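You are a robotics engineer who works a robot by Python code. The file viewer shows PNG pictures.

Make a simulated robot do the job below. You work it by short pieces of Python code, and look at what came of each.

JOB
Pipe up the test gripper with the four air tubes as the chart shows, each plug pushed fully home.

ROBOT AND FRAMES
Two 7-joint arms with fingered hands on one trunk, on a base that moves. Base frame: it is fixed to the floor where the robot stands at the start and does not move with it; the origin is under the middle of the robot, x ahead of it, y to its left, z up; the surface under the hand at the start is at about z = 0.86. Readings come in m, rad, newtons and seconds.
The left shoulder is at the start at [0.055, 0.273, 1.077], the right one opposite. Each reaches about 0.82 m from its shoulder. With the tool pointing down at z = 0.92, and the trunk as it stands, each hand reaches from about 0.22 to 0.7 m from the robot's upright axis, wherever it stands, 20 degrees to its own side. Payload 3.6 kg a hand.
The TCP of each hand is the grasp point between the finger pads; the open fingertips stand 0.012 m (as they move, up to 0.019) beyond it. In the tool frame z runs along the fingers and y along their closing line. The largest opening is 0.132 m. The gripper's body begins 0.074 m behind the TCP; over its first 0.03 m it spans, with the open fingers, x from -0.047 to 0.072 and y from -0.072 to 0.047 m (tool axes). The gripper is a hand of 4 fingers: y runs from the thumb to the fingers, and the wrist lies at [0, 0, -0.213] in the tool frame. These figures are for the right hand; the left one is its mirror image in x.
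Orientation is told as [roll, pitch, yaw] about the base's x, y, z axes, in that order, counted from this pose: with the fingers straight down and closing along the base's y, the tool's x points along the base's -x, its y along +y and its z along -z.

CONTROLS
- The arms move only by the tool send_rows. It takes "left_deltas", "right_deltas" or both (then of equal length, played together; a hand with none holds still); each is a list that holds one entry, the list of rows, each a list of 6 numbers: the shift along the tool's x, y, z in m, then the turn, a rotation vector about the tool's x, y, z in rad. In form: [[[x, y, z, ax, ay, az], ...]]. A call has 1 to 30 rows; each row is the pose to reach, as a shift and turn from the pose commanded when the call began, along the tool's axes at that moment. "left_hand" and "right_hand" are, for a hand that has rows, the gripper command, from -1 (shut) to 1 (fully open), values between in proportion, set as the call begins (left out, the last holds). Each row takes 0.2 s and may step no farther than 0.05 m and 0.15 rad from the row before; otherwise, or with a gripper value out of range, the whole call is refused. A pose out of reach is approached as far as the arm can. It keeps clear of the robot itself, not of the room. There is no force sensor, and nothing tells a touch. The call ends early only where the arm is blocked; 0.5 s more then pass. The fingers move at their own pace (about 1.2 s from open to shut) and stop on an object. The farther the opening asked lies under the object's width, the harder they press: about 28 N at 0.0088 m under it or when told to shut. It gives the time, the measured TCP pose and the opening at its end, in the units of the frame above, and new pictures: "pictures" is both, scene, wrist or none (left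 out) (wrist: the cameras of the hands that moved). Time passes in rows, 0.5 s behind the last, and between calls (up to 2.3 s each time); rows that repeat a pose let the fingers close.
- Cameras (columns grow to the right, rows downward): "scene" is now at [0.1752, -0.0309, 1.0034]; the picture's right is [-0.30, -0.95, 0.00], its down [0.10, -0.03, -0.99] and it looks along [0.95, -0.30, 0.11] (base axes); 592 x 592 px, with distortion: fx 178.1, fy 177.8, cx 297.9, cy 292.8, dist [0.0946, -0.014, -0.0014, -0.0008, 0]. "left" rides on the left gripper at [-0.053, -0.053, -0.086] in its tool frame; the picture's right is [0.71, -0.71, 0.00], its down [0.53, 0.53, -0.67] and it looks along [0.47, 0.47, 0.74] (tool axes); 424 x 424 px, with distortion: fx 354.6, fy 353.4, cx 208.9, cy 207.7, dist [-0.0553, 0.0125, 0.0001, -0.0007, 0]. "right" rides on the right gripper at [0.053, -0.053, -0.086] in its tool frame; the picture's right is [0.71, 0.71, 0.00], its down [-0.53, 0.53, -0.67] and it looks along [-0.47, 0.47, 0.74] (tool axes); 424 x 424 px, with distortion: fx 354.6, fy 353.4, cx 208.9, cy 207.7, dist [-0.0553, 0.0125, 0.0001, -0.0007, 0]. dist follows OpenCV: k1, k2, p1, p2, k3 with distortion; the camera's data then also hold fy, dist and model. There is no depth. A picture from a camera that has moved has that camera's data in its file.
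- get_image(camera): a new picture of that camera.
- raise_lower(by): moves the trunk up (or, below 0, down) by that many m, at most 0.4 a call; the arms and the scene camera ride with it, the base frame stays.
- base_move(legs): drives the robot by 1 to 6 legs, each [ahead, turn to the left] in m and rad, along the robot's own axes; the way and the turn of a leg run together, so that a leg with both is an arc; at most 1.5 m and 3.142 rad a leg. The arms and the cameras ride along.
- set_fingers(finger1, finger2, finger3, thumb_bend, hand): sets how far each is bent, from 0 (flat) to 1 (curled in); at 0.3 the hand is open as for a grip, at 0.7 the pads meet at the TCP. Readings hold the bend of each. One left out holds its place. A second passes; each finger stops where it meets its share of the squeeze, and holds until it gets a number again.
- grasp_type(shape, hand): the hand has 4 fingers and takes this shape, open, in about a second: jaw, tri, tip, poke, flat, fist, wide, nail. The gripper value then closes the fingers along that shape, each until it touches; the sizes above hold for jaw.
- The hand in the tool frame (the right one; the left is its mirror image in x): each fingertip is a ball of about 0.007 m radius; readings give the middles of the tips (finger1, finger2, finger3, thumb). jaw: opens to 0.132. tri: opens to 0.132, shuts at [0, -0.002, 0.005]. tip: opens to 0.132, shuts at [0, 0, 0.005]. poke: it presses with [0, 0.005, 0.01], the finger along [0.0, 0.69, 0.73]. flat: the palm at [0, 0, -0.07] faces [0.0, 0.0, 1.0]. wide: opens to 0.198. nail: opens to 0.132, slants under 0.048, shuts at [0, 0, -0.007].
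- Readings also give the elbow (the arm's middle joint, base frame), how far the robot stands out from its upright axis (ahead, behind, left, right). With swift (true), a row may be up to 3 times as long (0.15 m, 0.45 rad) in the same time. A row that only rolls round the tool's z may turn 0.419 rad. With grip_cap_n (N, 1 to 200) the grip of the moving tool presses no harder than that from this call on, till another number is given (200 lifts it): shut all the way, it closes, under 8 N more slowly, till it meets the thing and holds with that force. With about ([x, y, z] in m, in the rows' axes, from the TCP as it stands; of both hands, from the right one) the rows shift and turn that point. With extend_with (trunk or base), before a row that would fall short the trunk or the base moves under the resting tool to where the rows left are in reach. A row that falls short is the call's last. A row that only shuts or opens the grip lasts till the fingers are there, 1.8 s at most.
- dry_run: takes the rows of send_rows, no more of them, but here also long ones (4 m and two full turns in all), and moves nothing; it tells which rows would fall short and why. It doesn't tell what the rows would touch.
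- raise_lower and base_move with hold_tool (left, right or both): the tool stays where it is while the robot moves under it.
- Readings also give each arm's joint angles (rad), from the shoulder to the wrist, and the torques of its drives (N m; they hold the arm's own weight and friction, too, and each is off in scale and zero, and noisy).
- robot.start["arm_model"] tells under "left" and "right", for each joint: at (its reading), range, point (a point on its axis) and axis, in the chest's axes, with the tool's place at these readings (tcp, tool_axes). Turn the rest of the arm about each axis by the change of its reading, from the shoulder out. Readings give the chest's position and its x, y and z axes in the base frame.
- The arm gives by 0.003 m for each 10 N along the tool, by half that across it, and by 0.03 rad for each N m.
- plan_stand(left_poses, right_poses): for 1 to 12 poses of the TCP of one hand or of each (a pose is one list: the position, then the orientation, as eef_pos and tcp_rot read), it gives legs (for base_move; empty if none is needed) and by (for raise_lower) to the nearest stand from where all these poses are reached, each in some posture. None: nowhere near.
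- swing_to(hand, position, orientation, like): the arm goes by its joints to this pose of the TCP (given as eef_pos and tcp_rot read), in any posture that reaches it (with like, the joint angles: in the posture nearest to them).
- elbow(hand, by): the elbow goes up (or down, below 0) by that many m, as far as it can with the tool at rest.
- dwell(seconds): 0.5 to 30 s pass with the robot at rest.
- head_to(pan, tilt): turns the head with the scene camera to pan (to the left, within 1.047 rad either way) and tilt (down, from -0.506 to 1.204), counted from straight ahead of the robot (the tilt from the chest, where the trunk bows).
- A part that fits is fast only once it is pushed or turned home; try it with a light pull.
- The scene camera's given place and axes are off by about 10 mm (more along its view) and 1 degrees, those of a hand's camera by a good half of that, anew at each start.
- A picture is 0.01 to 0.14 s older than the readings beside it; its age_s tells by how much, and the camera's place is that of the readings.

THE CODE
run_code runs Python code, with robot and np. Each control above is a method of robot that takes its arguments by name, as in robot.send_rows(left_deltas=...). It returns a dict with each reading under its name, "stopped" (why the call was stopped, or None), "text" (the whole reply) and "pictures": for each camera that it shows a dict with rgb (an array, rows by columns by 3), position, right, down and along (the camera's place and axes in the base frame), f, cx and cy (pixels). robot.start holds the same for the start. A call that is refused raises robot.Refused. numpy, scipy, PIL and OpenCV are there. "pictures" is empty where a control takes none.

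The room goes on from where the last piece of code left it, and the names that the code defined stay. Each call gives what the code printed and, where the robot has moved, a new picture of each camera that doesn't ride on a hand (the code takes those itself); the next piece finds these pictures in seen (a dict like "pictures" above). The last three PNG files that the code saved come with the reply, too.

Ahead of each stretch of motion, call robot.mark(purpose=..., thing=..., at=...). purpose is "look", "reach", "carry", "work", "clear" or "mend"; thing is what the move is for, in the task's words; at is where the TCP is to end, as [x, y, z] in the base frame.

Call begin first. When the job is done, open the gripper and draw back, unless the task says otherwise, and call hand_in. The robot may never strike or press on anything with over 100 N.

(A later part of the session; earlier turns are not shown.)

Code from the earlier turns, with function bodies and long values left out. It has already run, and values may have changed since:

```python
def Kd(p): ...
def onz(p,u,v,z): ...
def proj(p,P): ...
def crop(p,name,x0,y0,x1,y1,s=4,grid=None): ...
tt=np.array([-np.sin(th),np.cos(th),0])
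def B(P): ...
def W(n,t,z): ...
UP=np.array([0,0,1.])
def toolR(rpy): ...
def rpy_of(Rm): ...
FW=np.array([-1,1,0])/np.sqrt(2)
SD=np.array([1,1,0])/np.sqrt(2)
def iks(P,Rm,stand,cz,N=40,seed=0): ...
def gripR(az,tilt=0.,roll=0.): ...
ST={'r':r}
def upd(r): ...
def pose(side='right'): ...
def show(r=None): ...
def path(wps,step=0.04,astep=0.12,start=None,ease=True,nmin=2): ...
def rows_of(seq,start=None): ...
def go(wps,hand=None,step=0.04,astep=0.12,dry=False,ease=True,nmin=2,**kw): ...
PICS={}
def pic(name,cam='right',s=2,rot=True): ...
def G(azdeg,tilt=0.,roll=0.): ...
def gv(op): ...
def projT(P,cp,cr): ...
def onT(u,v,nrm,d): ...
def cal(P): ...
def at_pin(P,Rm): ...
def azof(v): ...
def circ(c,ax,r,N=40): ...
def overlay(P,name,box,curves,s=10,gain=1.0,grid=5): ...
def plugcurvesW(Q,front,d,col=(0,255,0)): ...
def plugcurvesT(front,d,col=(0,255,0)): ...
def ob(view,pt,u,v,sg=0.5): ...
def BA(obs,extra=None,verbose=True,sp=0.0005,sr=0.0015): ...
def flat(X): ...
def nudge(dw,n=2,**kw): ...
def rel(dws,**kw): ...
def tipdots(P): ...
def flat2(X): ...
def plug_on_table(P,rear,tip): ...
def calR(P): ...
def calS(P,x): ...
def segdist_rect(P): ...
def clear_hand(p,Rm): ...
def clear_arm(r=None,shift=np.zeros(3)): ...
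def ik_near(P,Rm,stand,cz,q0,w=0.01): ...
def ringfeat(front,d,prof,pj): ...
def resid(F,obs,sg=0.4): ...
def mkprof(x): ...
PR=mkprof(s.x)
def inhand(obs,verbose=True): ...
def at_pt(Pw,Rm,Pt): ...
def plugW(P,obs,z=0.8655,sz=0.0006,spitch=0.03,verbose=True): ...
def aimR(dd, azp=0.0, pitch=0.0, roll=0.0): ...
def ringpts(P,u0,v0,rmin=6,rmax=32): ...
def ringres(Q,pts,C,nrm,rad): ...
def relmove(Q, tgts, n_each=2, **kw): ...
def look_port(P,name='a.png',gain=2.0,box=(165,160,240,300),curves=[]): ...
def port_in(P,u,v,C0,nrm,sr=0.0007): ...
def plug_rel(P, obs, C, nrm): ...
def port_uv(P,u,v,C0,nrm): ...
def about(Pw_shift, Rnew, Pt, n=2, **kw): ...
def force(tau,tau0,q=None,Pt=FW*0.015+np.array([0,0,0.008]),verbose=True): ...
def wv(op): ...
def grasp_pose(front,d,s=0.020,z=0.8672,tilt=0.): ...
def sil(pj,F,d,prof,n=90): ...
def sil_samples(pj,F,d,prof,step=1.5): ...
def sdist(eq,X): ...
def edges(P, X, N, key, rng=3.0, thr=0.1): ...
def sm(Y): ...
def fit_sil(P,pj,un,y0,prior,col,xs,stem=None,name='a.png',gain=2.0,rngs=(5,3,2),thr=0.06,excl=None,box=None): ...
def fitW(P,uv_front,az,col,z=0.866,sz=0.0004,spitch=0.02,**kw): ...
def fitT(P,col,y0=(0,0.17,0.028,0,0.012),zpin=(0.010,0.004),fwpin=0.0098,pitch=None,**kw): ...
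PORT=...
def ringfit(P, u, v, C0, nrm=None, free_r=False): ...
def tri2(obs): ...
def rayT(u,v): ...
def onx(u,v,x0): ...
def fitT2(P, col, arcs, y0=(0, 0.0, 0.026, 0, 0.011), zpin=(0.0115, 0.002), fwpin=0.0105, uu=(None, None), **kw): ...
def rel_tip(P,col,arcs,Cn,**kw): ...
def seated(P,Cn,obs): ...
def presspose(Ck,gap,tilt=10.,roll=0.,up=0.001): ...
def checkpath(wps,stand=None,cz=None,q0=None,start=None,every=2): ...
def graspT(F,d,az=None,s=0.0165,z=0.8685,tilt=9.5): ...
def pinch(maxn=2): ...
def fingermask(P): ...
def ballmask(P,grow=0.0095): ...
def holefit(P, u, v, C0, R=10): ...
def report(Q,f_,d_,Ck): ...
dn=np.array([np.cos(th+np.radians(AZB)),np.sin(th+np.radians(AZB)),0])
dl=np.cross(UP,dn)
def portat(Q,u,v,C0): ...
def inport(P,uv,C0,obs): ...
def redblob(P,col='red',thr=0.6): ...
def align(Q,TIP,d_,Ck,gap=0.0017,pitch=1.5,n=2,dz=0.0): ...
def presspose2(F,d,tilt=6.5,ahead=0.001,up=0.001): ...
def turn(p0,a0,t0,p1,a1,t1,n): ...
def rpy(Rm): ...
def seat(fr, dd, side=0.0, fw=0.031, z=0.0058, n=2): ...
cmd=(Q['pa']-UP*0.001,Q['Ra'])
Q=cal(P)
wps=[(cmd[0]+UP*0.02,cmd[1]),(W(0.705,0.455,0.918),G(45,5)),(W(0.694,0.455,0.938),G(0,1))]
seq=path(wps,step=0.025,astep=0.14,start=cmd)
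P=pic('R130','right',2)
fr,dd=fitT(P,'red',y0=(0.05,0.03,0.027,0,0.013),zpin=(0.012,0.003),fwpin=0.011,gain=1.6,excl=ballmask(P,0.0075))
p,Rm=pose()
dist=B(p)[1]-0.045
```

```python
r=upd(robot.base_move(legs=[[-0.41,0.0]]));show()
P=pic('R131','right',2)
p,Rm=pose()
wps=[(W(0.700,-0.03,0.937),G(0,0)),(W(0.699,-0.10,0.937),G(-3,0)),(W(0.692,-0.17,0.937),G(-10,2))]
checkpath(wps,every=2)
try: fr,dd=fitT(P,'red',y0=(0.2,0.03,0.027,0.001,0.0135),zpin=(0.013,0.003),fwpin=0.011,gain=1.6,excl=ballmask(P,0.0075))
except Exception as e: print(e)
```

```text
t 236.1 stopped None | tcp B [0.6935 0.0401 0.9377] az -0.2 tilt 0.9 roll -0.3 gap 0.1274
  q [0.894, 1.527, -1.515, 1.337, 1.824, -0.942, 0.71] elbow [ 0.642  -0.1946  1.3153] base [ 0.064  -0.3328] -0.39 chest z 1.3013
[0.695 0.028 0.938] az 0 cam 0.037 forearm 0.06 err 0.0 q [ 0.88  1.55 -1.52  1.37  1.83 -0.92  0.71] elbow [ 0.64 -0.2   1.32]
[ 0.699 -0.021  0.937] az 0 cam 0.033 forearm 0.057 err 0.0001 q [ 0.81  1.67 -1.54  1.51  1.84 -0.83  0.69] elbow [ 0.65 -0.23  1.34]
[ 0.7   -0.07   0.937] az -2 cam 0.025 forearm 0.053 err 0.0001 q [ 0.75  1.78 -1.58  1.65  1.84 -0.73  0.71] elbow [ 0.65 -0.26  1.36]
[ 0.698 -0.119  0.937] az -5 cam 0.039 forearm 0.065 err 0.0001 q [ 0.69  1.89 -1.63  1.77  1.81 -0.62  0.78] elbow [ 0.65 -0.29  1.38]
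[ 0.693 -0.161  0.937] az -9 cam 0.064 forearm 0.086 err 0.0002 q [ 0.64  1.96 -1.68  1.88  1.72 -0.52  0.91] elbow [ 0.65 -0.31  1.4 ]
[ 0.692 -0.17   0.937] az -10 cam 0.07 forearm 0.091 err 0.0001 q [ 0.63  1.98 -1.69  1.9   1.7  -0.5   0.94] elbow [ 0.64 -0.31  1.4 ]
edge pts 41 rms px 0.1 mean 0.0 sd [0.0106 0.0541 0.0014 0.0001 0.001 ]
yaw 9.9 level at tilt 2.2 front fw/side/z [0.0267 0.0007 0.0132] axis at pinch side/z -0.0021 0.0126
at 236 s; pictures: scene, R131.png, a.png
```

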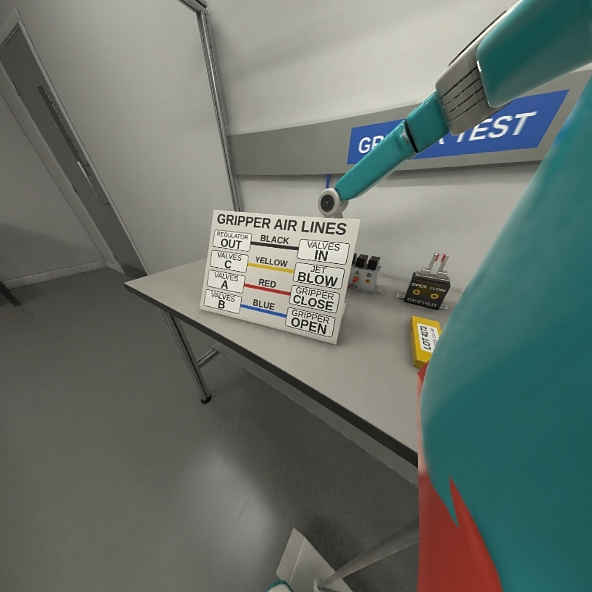

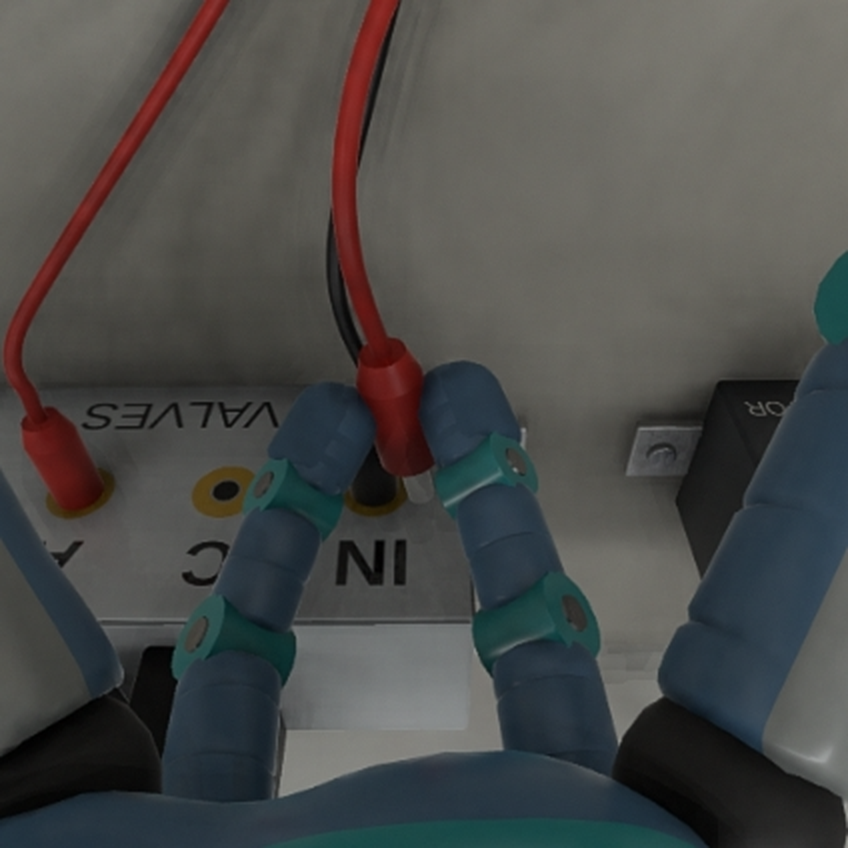

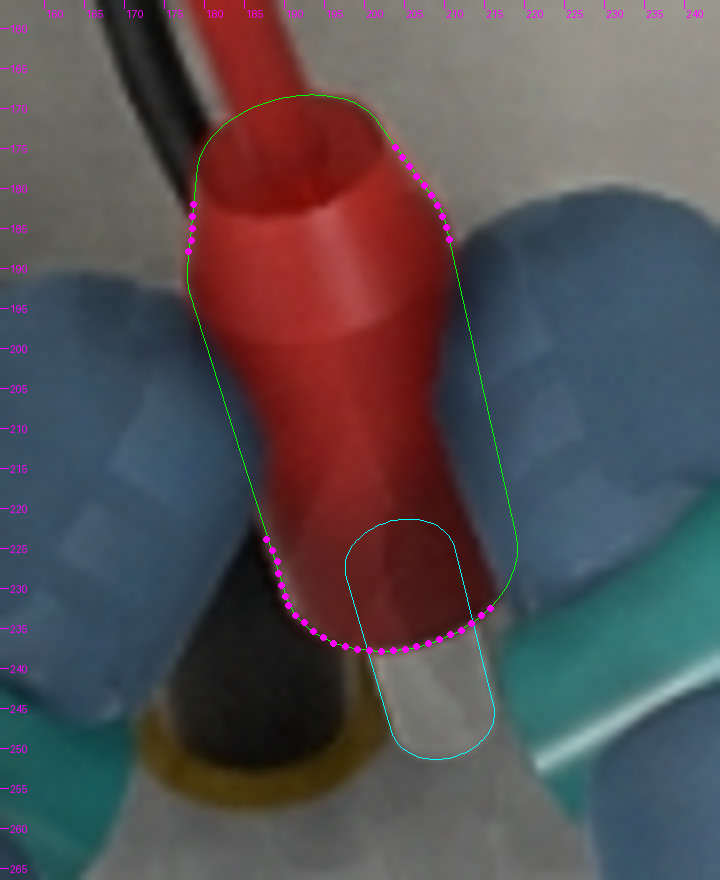

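```python
go(wps,step=0.04)
r=upd(robot.base_move(legs=[[-0.105,0.0]]));show()
P=pic('R132','right',2);S=pic('s6','scene',0);crop(S,'b.png',280,220,440,340,6,10)
fr,dd=fitT(P,'red',y0=(0.2,0.03,0.027,0.001,0.0135),zpin=(0.013,0.003),fwpin=0.011,gain=1.6,excl=ballmask(P,0.0075))
```

```text
t 238.1 stopped None | tcp B [ 0.6912 -0.172   0.9377] az -10.2 tilt 1.7 roll 0.4 gap 0.1274
  q [0.562, 1.986, -1.632, 1.913, 1.712, -0.485, 0.93] elbow [ 0.6452 -0.3097  1.4021] base [ 0.064  -0.3326] -0.39 chest z 1.3021
t 239.9 stopped None | tcp B [ 0.6911 -0.2723  0.9371] az -9.9 tilt 1.7 roll 0.2 gap 0.1274
  q [0.562, 1.984, -1.632, 1.911, 1.714, -0.487, 0.929] elbow [ 0.6434 -0.4088  1.4014] base [ 0.0653 -0.435 ] -0.22 chest z 1.3017
edge pts 39 rms px 0.1 mean -0.01 sd [0.0119 0.0731 0.0014 0.0002 0.001 ]
yaw 6.2 level at tilt -2.4 front fw/side/z [ 0.0272 -0.0003  0.0141] axis at pinch side/z -0.0021 0.0148
at 240 s; pictures: scene, R132.png, b.png, a.png
```

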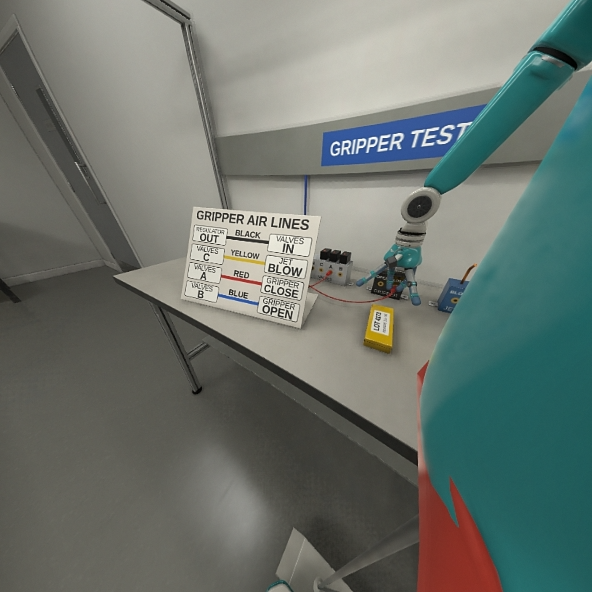

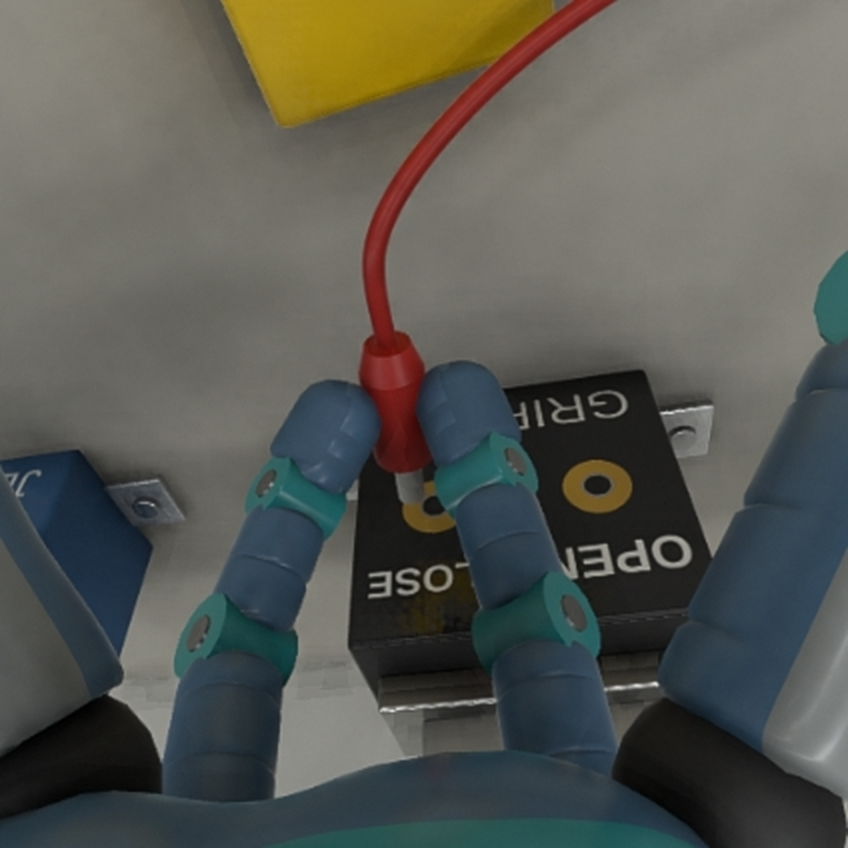

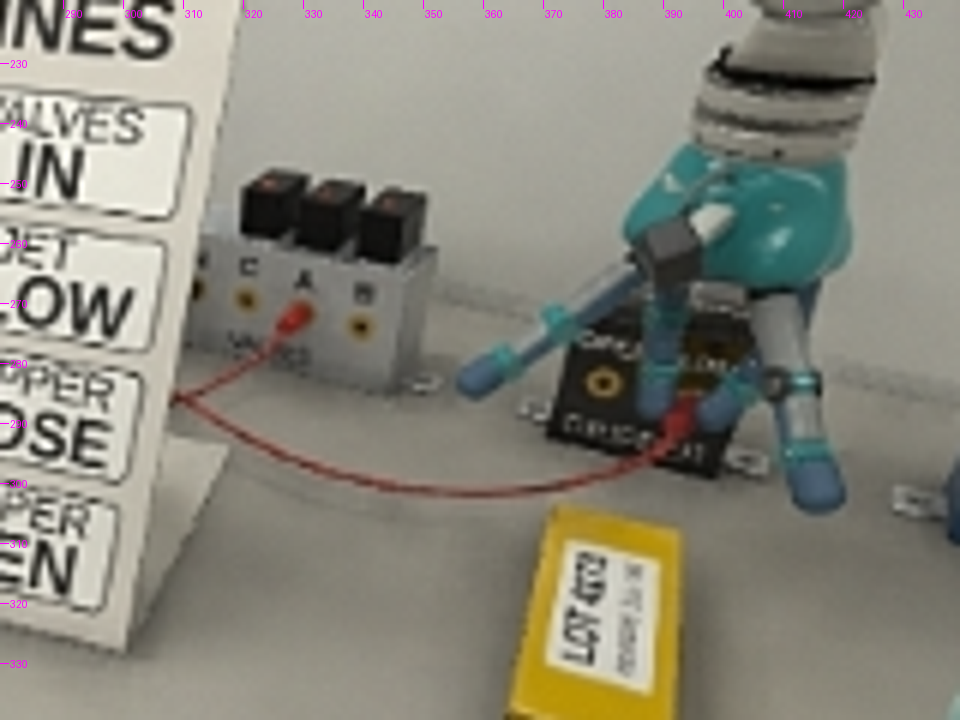

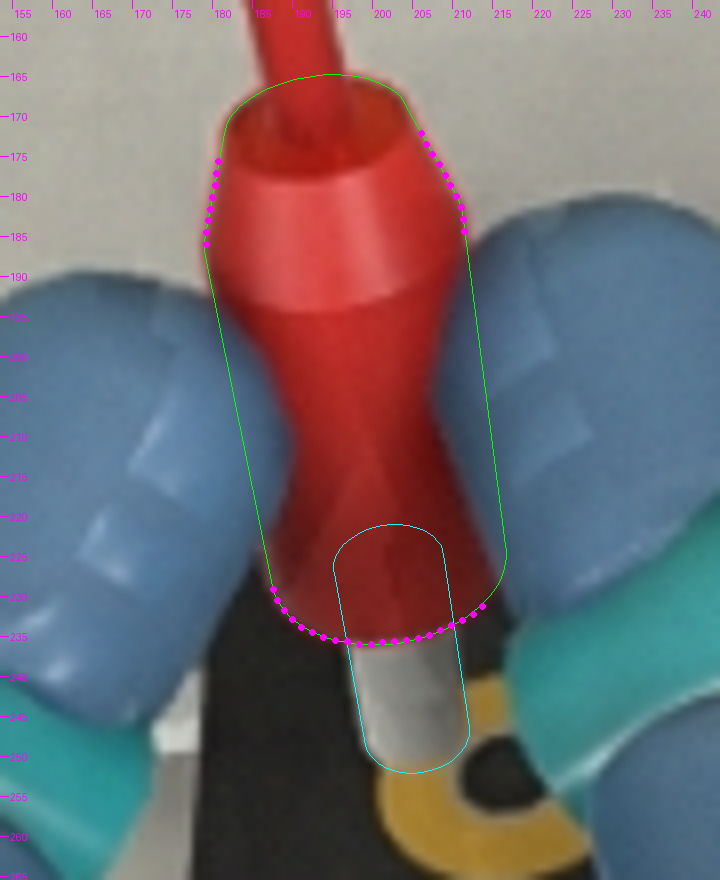

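```python
Q=cal(P)
Co,rk,k,_=ringfit(P,299,243,W(0.7595,-0.233,0.9035));print('OPEN',B(Co),rk,k,B(onz(Q,270,192,0.8603)),B(onz(Q,315,186,0.8603)))
tg=(W(0.704,-0.277,0.8765),G(-5,8))
robot.mark(purpose='mend',thing='second plug of the red tube, sunk in the grip',at=[float(x) for x in tg[0]])
relmove(Q,[(tg[0]+UP*0.012,tg[1]),tg],5,step=0.02)
P=pic('R133','right',0)
r=upd(robot.set_fingers(finger2=0.6,finger3=0.6,hand='right'));show();print(r['right_fingertips'])
P=pic('R134','right',2);Q=cal(P)
fr,dd=fitT(P,'red',y0=(0.1,0.14,0.028,0,0.015),zpin=(0.012,0.01),pitch=(8,2.0),fwpin=0.013,gain=1.3,rngs=(8,5,3,2))
```

```text
OPEN [ 0.7595 -0.2334  0.9048] 0.00926116301780737 72 [ 0.7621 -0.242   0.8603] [ 0.7622 -0.2145  0.8603]
t 241.8 stopped None | tcp B [ 0.7028 -0.2769  0.8788] az -5.1 tilt 8.0 roll 0.4 gap 0.1274
  q [0.483, 1.817, -1.649, 1.827, 1.269, -0.424, 1.274] elbow [ 0.6559 -0.3887  1.3567] base [ 0.0653 -0.4347] -0.22 chest z 1.3014
t 243.1 stopped None | tcp B [ 0.7038 -0.277   0.8766] az -5.2 tilt 7.9 roll 0.2 gap 0.1274
  q [0.483, 1.812, -1.649, 1.824, 1.271, -0.422, 1.272] elbow [ 0.6548 -0.3861  1.3555] base [ 0.0653 -0.4347] -0.22 chest z 1.3015
[[0.1003, 0.0, -0.0137], [-0.0002, 0.0275, 0.0091], [-0.0217, 0.0001, 0.0058], [-0.0003, -0.1015, -0.0149]]
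edge pts 73 rms px 0.16 mean 0.01 sd [0.0073 0.023  0.0009 0.0001 0.0008]
yaw -4.9 level at tilt 18.7 front fw/side/z [ 0.0273 -0.0033  0.0137] axis at pinch side/z -0.0021 0.0089
at 243 s; pictures: scene, R134.png, a.png
```

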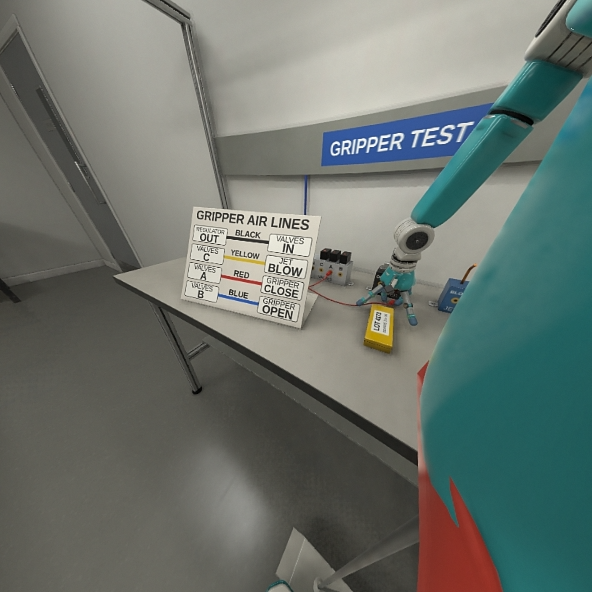

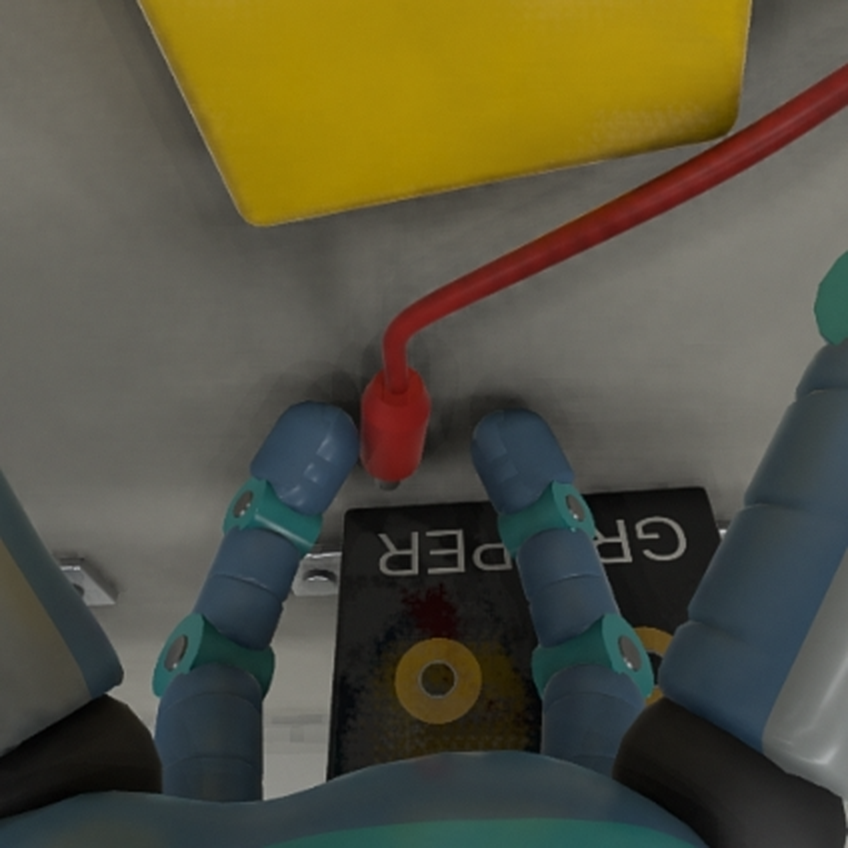

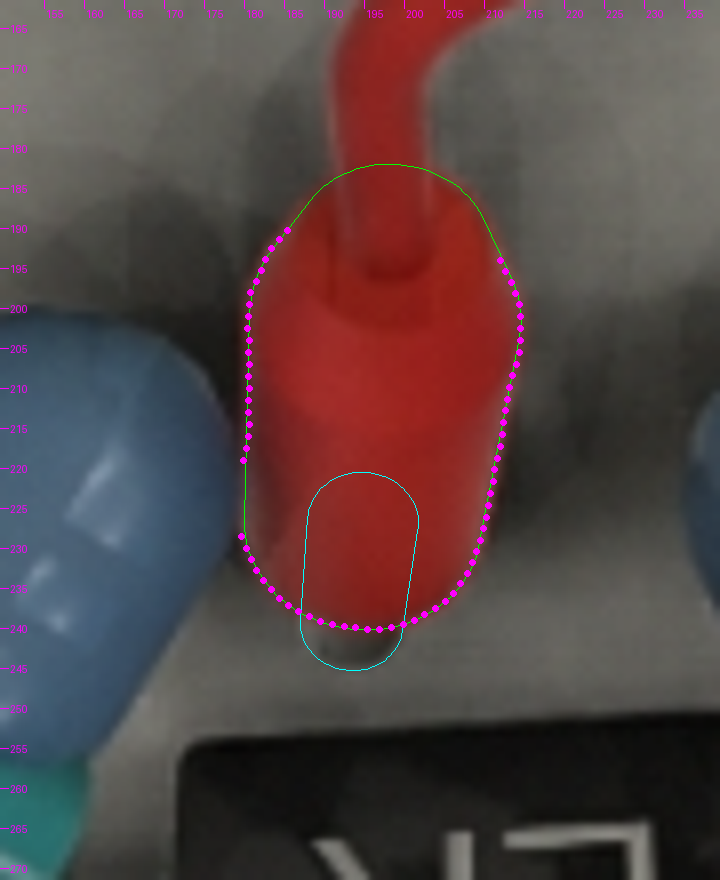

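```python
fr,dd=fitT2(P,'red',(202.7,216.0,240.0,245.3),y0=(-0.08,0.33,0.027,-0.003,0.0137),zpin=(0.009,0.01),fwpin=0.013,gain=1.3,name='x.png')
seat(fr,dd,side=-0.0003,fw=0.030,z=0.0042)
P=pic('R135','right',0);Q=cal(P);print(B(Q['pa']),P['tips'][1:3])
fr,dd=fitT(P,'red',y0=(-0.08,0.33,0.03,-0.001,0.010),zpin=(0.005,0.01),fwpin=0.013,gain=1.3,rngs=(6,4,2))
```

```text
edge pts 73 rms px 0.16 mean 0.01 sd [0.0072 0.0079 0.0008 0.0001 0.0007]
yaw -4.9 level at tilt 18.8 front fw/side/z [ 0.0272 -0.0033  0.0137] axis at pinch side/z -0.0021 0.0088 arc res [ 0.4 -0.3  0.4 -0.1]
shift [-2.2543 -1.5498 -4.9548]
t 244.3 stopped None | tcp B [ 0.7021 -0.2784  0.8719] az -5.2 tilt 7.9 roll 0.2 gap 0.1274
  q [0.475, 1.799, -1.651, 1.82, 1.246, -0.417, 1.299] elbow [ 0.6566 -0.3842  1.3505] base [ 0.0653 -0.4347] -0.22 chest z 1.3015
[ 0.7021 -0.2785  0.872 ] [[ 0.0001  0.0228  0.0058]
 [-0.0236  0.0007  0.0043]]
edge pts 74 rms px 0.14 mean -0.0 sd [0.0076 0.0202 0.0009 0.0001 0.0008]
yaw -6.6 level at tilt 22.2 front fw/side/z [ 0.0288 -0.0015  0.0099] axis at pinch side/z 0.0003 0.0034
at 244 s; pictures: scene, x.png, a.png
```

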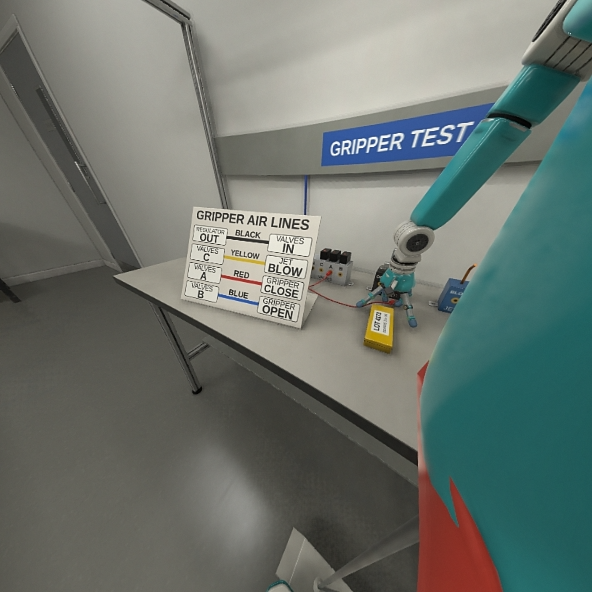

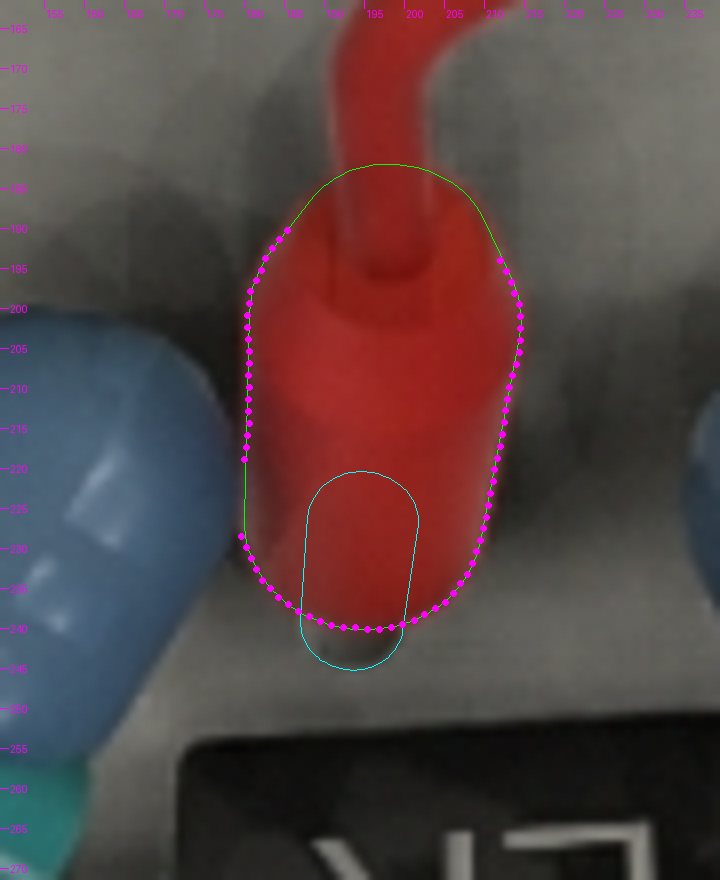

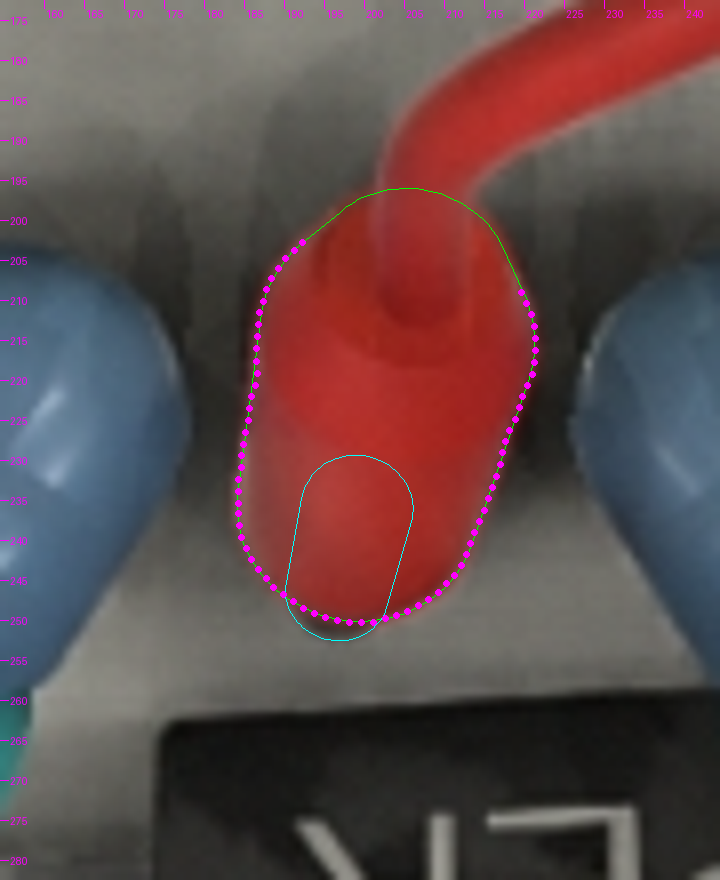

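```python
cmd=(Q['pa'],Q['Ra'])
pinch()
P=pic('R136','right',0);Q=cal(P);print(B(Q['pa']))
fr,dd=fitT(P,'red',y0=(-0.05,0.25,0.027,0,0.012),zpin=(0.009,0.003),fwpin=0.011,gain=1.6,excl=ballmask(P,0.0075),rngs=(6,4,2))
```

```text
rho [0.0136 0.0163] z [0.0094 0.0104] tcp z 0.8761
[ 0.7021 -0.2798  0.8764]
edge pts 32 rms px 0.18 mean 0.02 sd [0.1092 0.1802 0.0026 0.0001 0.0021]
yaw -0.7 level at tilt 20.3 front fw/side/z [ 0.0245 -0.0008  0.0116] axis at pinch side/z -0.0006 0.0066
at 246 s; pictures: scene, a.png
```

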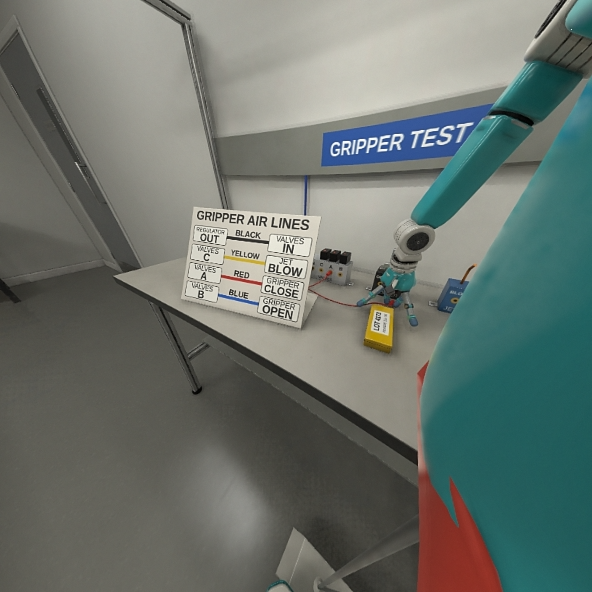

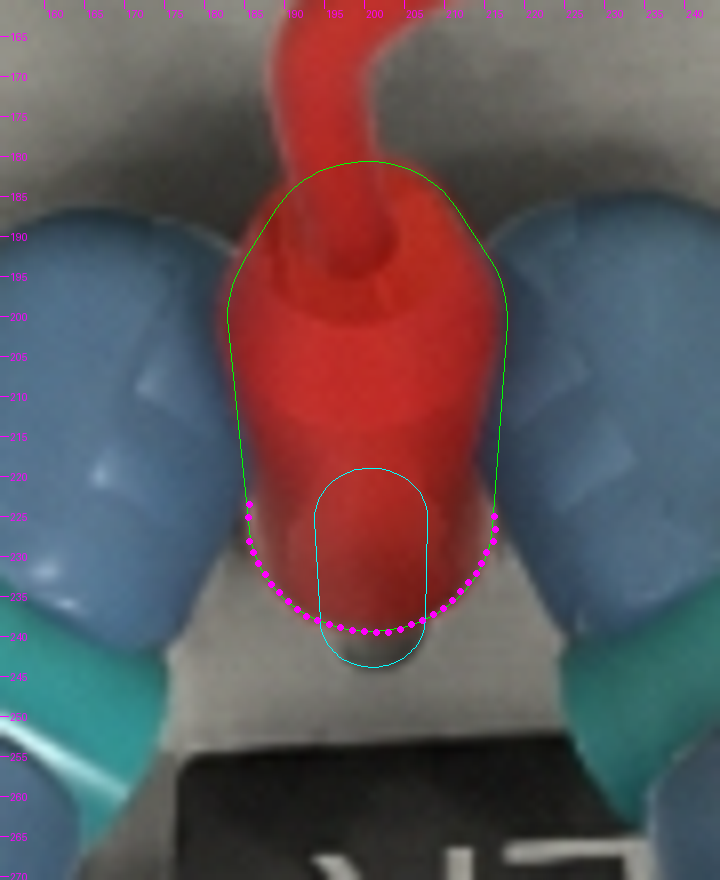

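```python
for k,uv in [('R40',(205,206.2)),('R59',(205,215.6)),('R60',(215,166.5)),('R54',(205,178.7))]: print(k,B(onz(cal(PICS[k]),*uv,0.8603)))
for k,uv in [('R134',(200,252.3)),('R135',(200,261.0)),('R136',(200,253.5))]: print(k,B(onz(cal(PICS[k]),*uv,0.8603)))
for k in ['R133','R134','R135','R136']:
    Pk=PICS[k];C0=W(0.7605,-0.277,0.9035)
    try: x=ringfit(Pk,*proj(cal(Pk),C0[None])[0],C0);print(k,B(x[0]),round(x[1],5),x[2],holefit(Pk,*x[3],C0,R=11)[1])
    except Exception as e: print(k,e)
Pk=PICS['R106'];print('A for comparison',holefit(Pk,205.5,269.5,PORT['A'])[1])
Q2=cal(PICS['R132']);Q4=cal(PICS['R134'])
x=ringfit(PICS['R134'],219,340,W(0.7605,-0.277,0.9035))
print('tri',B(tri2([(Q2,(216.2,252.3)),(Q4,x[3])])))
```

```text
R40 [0.7546 0.1629 0.8603]
R59 [0.7543 0.1675 0.8603]
R60 [0.753  0.1669 0.8603]
R54 [0.7556 0.1661 0.8603]
R134 [ 0.761  -0.284   0.8603]
R135 [ 0.7604 -0.2855  0.8603]
R136 [ 0.7616 -0.2871  0.8603]
R133 [ 0.7605 -0.2762  0.9032] 0.00909 60 0.0033284235585582583
R134 [ 0.7605 -0.2766  0.9032] 0.009 49 0.003337396753623114
R135 [ 0.7605 -0.2765  0.9027] 0.00955 50 0.0033290216081639265
R136 [ 0.7605 -0.2771  0.9035] 0.00931 60 0.003347195697867338
A for comparison 0.003331914393139286
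tri [ 0.7624 -0.2767  0.9025]
at 246 s; pictures: none, as the robot has not moved
```

```python
PORT['CLOSE']=W(0.7606,-0.2767,0.9032);PORT['OPEN']=W(0.7601,-0.2334,0.9034)
lv=np.radians(13);ddp=FW*np.cos(lv)+np.array([0,0,np.sin(lv)]);TIP=FW*0.0255+SD*(-0.0008)+np.array([0,0,0.0125])+ddp*PR[3][0]
tg=at_pt(PORT['CLOSE']-dn*0.007,G(0,13),TIP);print(B(tg[0]))
checkpath([tg])
seq=path([(cmd[0]+UP*0.018,G(-4,9)),tg],start=cmd,step=0.012,astep=0.06,ease=False,nmin=5)
robot.mark(purpose='carry',thing='second plug of the red tube into gripper CLOSE',at=[float(x) for x in tg[0]+dn*0.013])
upd(robot.send_rows(right_deltas=[rows_of(seq,cmd)]));show();print(len(seq),ST['r']['right_fingertips'][1:3])
tau0=ST['r']['right_joint torques']
P=pic('R137','right',0);look_port(P,'a.png',1.8,(160,155,245,285))
```

```text
[ 0.7131 -0.276   0.9096]
[ 0.705 -0.279  0.883] az -4 wrist 0.168 forearm 0.181 err 0.0001 q [ 0.48  1.82 -1.64  1.85  1.2  -0.44  1.33] elbow [ 0.66 -0.39  1.36]
[ 0.712 -0.276  0.905] az -1 wrist 0.165 forearm 0.179 err 0.0001 q [ 0.49  1.89 -1.63  1.91  1.11 -0.49  1.35] elbow [ 0.65 -0.4   1.38]
[ 0.713 -0.276  0.91 ] az 0 wrist 0.165 forearm 0.178 err 0.0 q [ 0.49  1.9  -1.62  1.93  1.09 -0.5   1.35] elbow [ 0.65 -0.4   1.38]
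t 247.1 stopped None | tcp B [ 0.7137 -0.2755  0.9086] az 0.3 tilt 13.1 roll -0.3 gap 0.1274
  q [0.494, 1.897, -1.614, 1.923, 1.103, -0.508, 1.335] elbow [ 0.652  -0.3973  1.3812] base [ 0.0653 -0.4347] -0.22 chest z 1.3013
5 [[0.0005, 0.0136, 0.0094], [-0.0162, 0.0001, 0.01]]
at 247 s; pictures: scene, a.png
```

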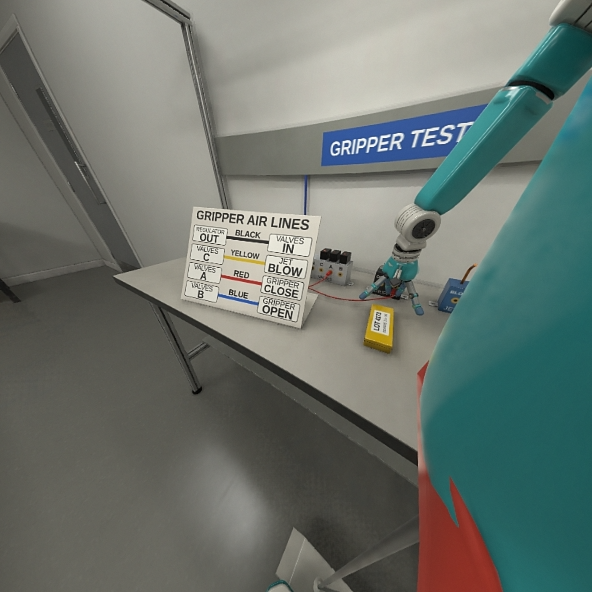

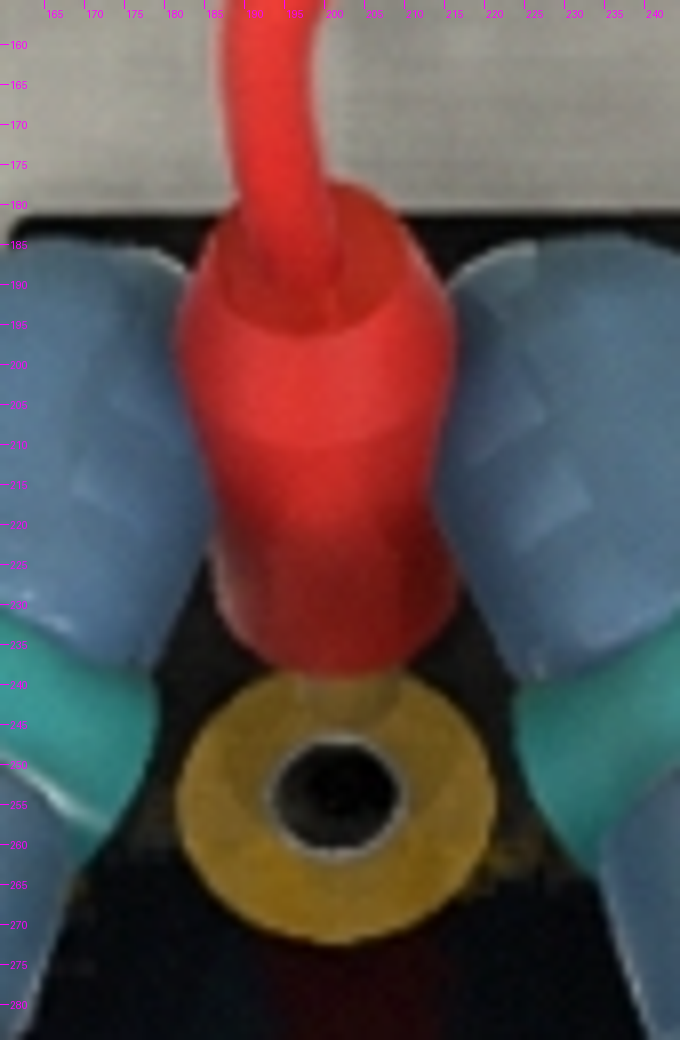

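```python
Q=cal(P)
fr,dd=fitT2(P,'red',(196.5,210.0,239.5,246.3),uu=(196,209.7),y0=(0.03,0.27,0.026,0,0.012),zpin=(0.009,0.003),gain=1.8,excl=ballmask(P,0.0062),name='x.png')
Ck,hr=holefit(P,201.5,254,PORT['CLOSE']);print(hr)
TIP=report(Q,fr,dd,Ck)
```

```text
edge pts 42 rms px 0.62 mean -0.14 sd [0.0069 0.0146 0.0012 0.0001 0.001 ]
yaw 1.9 level at tilt 14.4 front fw/side/z [ 0.0262 -0.0004  0.0129] axis at pinch side/z -0.001 0.0088 arc res [-0.6  0.7 -0.4  1.1  1.3 -0. ]
0.003283738687024354
tcp [ 0.7133 -0.2755  0.9084] port [ 0.7606 -0.2762  0.9047] | tip-port fwd/left/up mm [-6.1  0.8 -3.2] plug yaw 2.1 pitch -1.4
at 247 s; pictures: x.png
```

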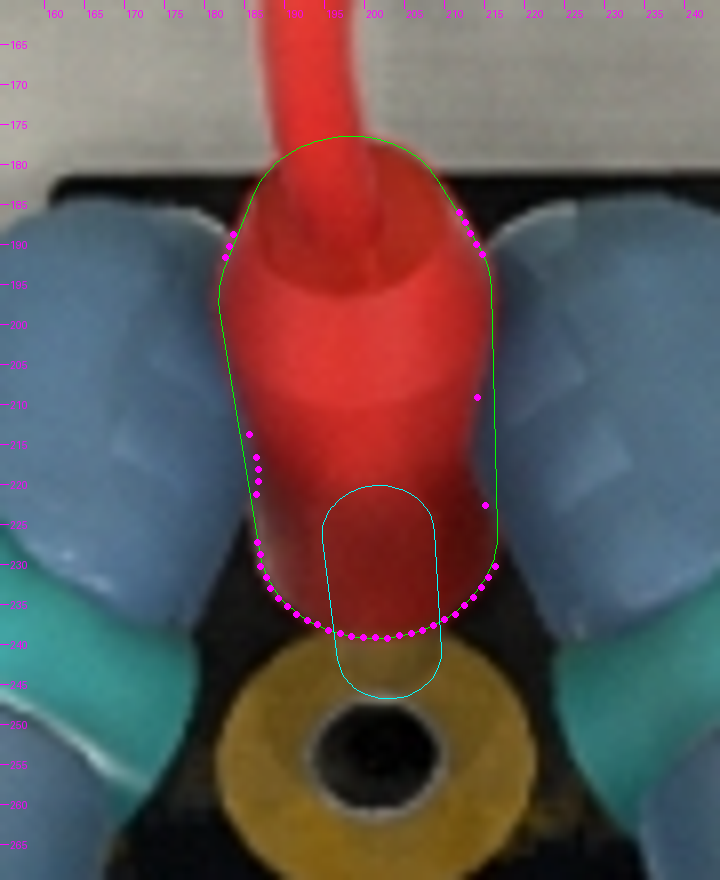

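```python
ZPIN=(0.008,0.01)
fr,dd=inhand([(196.5,186.3,211),(210,181.3,216.8),(239.5,186,217),(246.3,196,209.7)])
Ck,hr=holefit(P,201.5,254,W(0.7614,-0.2762,0.904));print(hr,ringfit(P,201.5,254,Ck)[1:3],B(onz(Q,200,181.3,0.8603)))
TIP=report(Q,fr,dd,Ck)
align(Q,TIP,dd,Ck,gap=0.002,pitch=0.0,n=3)
P=pic('R138','right',0);look_port(P,'a.png',1.8,(160,155,245,285));force(ST['r']['right_joint torques'],tau0)
```

```text
yaw 1.3 level at tilt 15.6 front fw/side/z [ 0.0234 -0.0005  0.0104] axis z at pinch 0.0066 sd [0.0035 0.0072 0.0009 0.0001 0.0009] chi2 6.8
0.003302400476918638 (np.float64(0.009229503972553375), 47) [ 0.7636 -0.2775  0.8603]
tcp [ 0.7133 -0.2755  0.9084] port [ 0.7614 -0.2762  0.9043] | tip-port fwd/left/up mm [-10.1   0.8  -1.3] plug yaw 1.5 pitch -2.6
t 248.1 stopped None | tcp B [ 0.7208 -0.2766  0.9081] az -0.7 tilt 15.6 roll -0.3 gap 0.1274
  q [0.489, 1.892, -1.609, 1.923, 1.023, -0.538, 1.422] elbow [ 0.6517 -0.398   1.3782] base [ 0.0653 -0.4347] -0.22 chest z 1.3013
force on plug fwd/left/up [ 0.3 -0.  -0.4] resid [ 0.8 -0.9  0.1  0.1  0.  -0.1 -0.1]
at 248 s; pictures: scene, a.png
```

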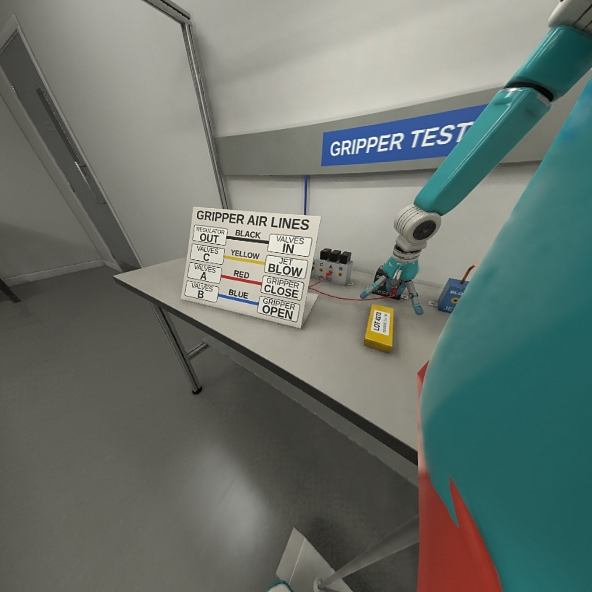

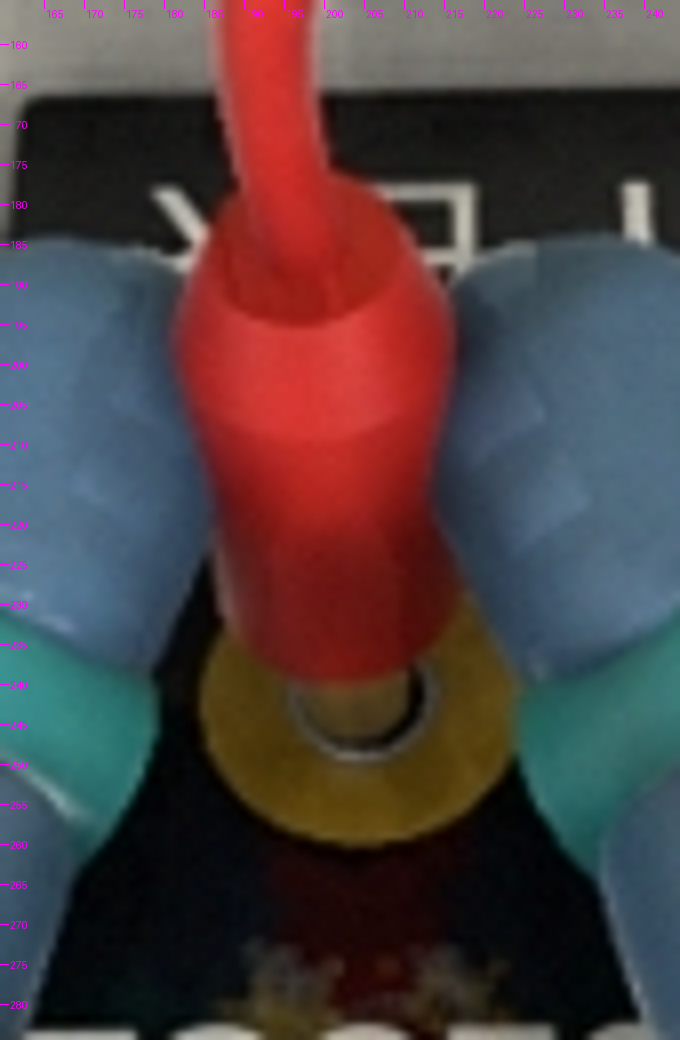

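```python
robot.mark(purpose='work',thing='second plug of the red tube into gripper CLOSE',at=[float(x) for x in pose()[0]+dn*0.010])
rel([dn*f*1e-3+dl*0.0005+UP*u*1e-3 for f,u in [(1.0,-0.3),(3.5,-0.3),(8,-0.1),(13,0.0)]]);force(ST['r']['right_joint torques'],tau0)
P=pic('R139','right',0);look_port(P,'a.png',1.8,(160,145,245,275));print(B(cal(P)['pa']),ST['r']['right_fingertips'][1:3])
```

```text
t 249.1 stopped None | tcp B [ 0.7275 -0.2763  0.9078] az -0.7 tilt 15.2 roll -0.1 gap 0.1274
  q [0.487, 1.885, -1.613, 1.883, 1.084, -0.513, 1.356] elbow [ 0.6544 -0.3957  1.3755] base [ 0.0653 -0.4347] -0.22 chest z 1.3021
force on plug fwd/left/up [10.   0.5 -0.5] resid [ 0.4 -0.2 -0.  -0.   0.  -0.  -0.1]
[ 0.7273 -0.2757  0.9078] [[-0.0003, 0.0134, 0.0093], [-0.0151, -0.0001, 0.0108]]
at 249 s; pictures: scene, a.png
```

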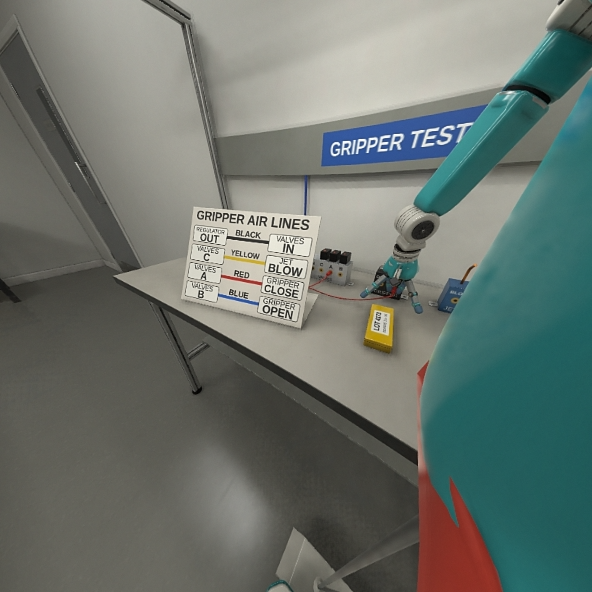

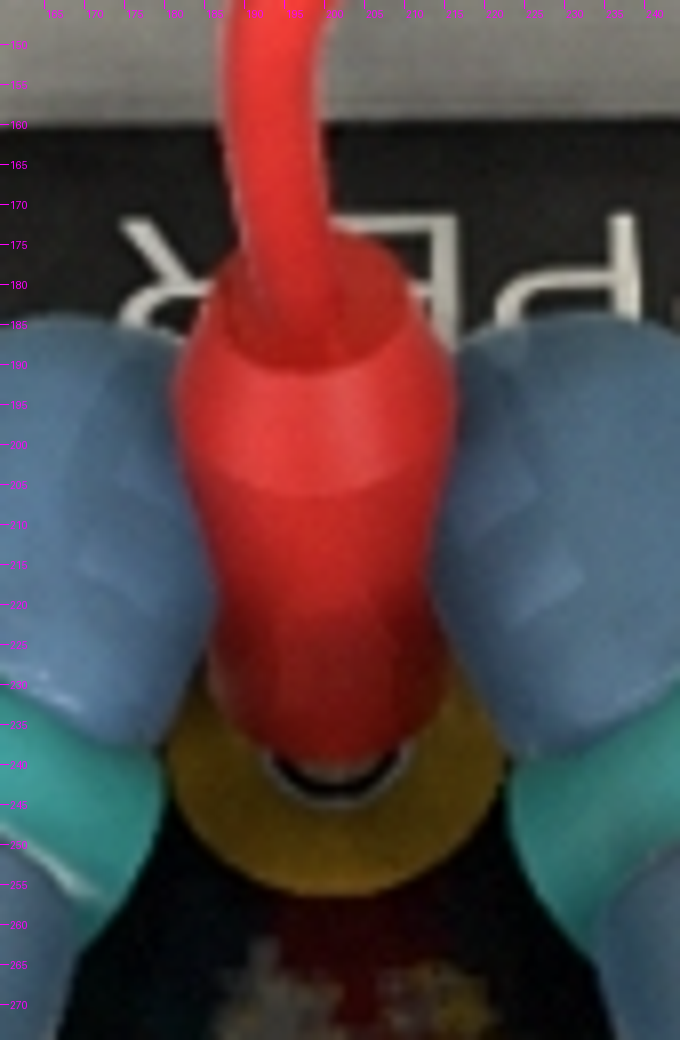

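```python
PORT['CLOSE']=W(0.7614,-0.2764,0.9036)
Q,Ck,F,d=inport(P,(201.3,237.6),PORT['CLOSE'],[(191.2,186.7,211.3),(206.5,181,217),(240.0,None,None)])
```

```text
gap mm 8.2 +- 0.7 off left/up mm [-0.14  0.16] yaw(left) -1.2 pitch(up) 4.6 chi2 7.1
port [ 0.7614 -0.2768  0.9046] front in hand fw/side/z [ 0.024  -0.0009  0.0103] tcp to face 0.034
at 249 s; pictures: none, as the robot has not moved
```

```python
rel([UP*0.0017-dl*0.0004+dn*0.001,UP*0.0017-dl*0.0004+dn*0.004,UP*0.0017-dl*0.0004+dn*0.007]);force(ST['r']['right_joint torques'],tau0)
P=pic('R140','right',0);look_port(P,'a.png',1.8,(160,145,245,275));print(B(cal(P)['pa']),ST['r']['right_fingertips'][1:3])
```

```text
t 249.9 stopped None | tcp B [ 0.7299 -0.2762  0.9083] az -0.7 tilt 14.8 roll -0.1 gap 0.1274
  q [0.485, 1.888, -1.613, 1.869, 1.121, -0.497, 1.314] elbow [ 0.6514 -0.397   1.3773] base [ 0.0653 -0.4347] -0.22 chest z 1.3021
force on plug fwd/left/up [16.1  0.8 -1.1] resid [ 0.2 -0.3  0.1 -0.   0.  -0.  -0.1]
[ 0.7303 -0.2761  0.9089] [[-0.0003, 0.0134, 0.0093], [-0.0151, -0.0001, 0.0108]]
at 250 s; pictures: scene, a.png
```

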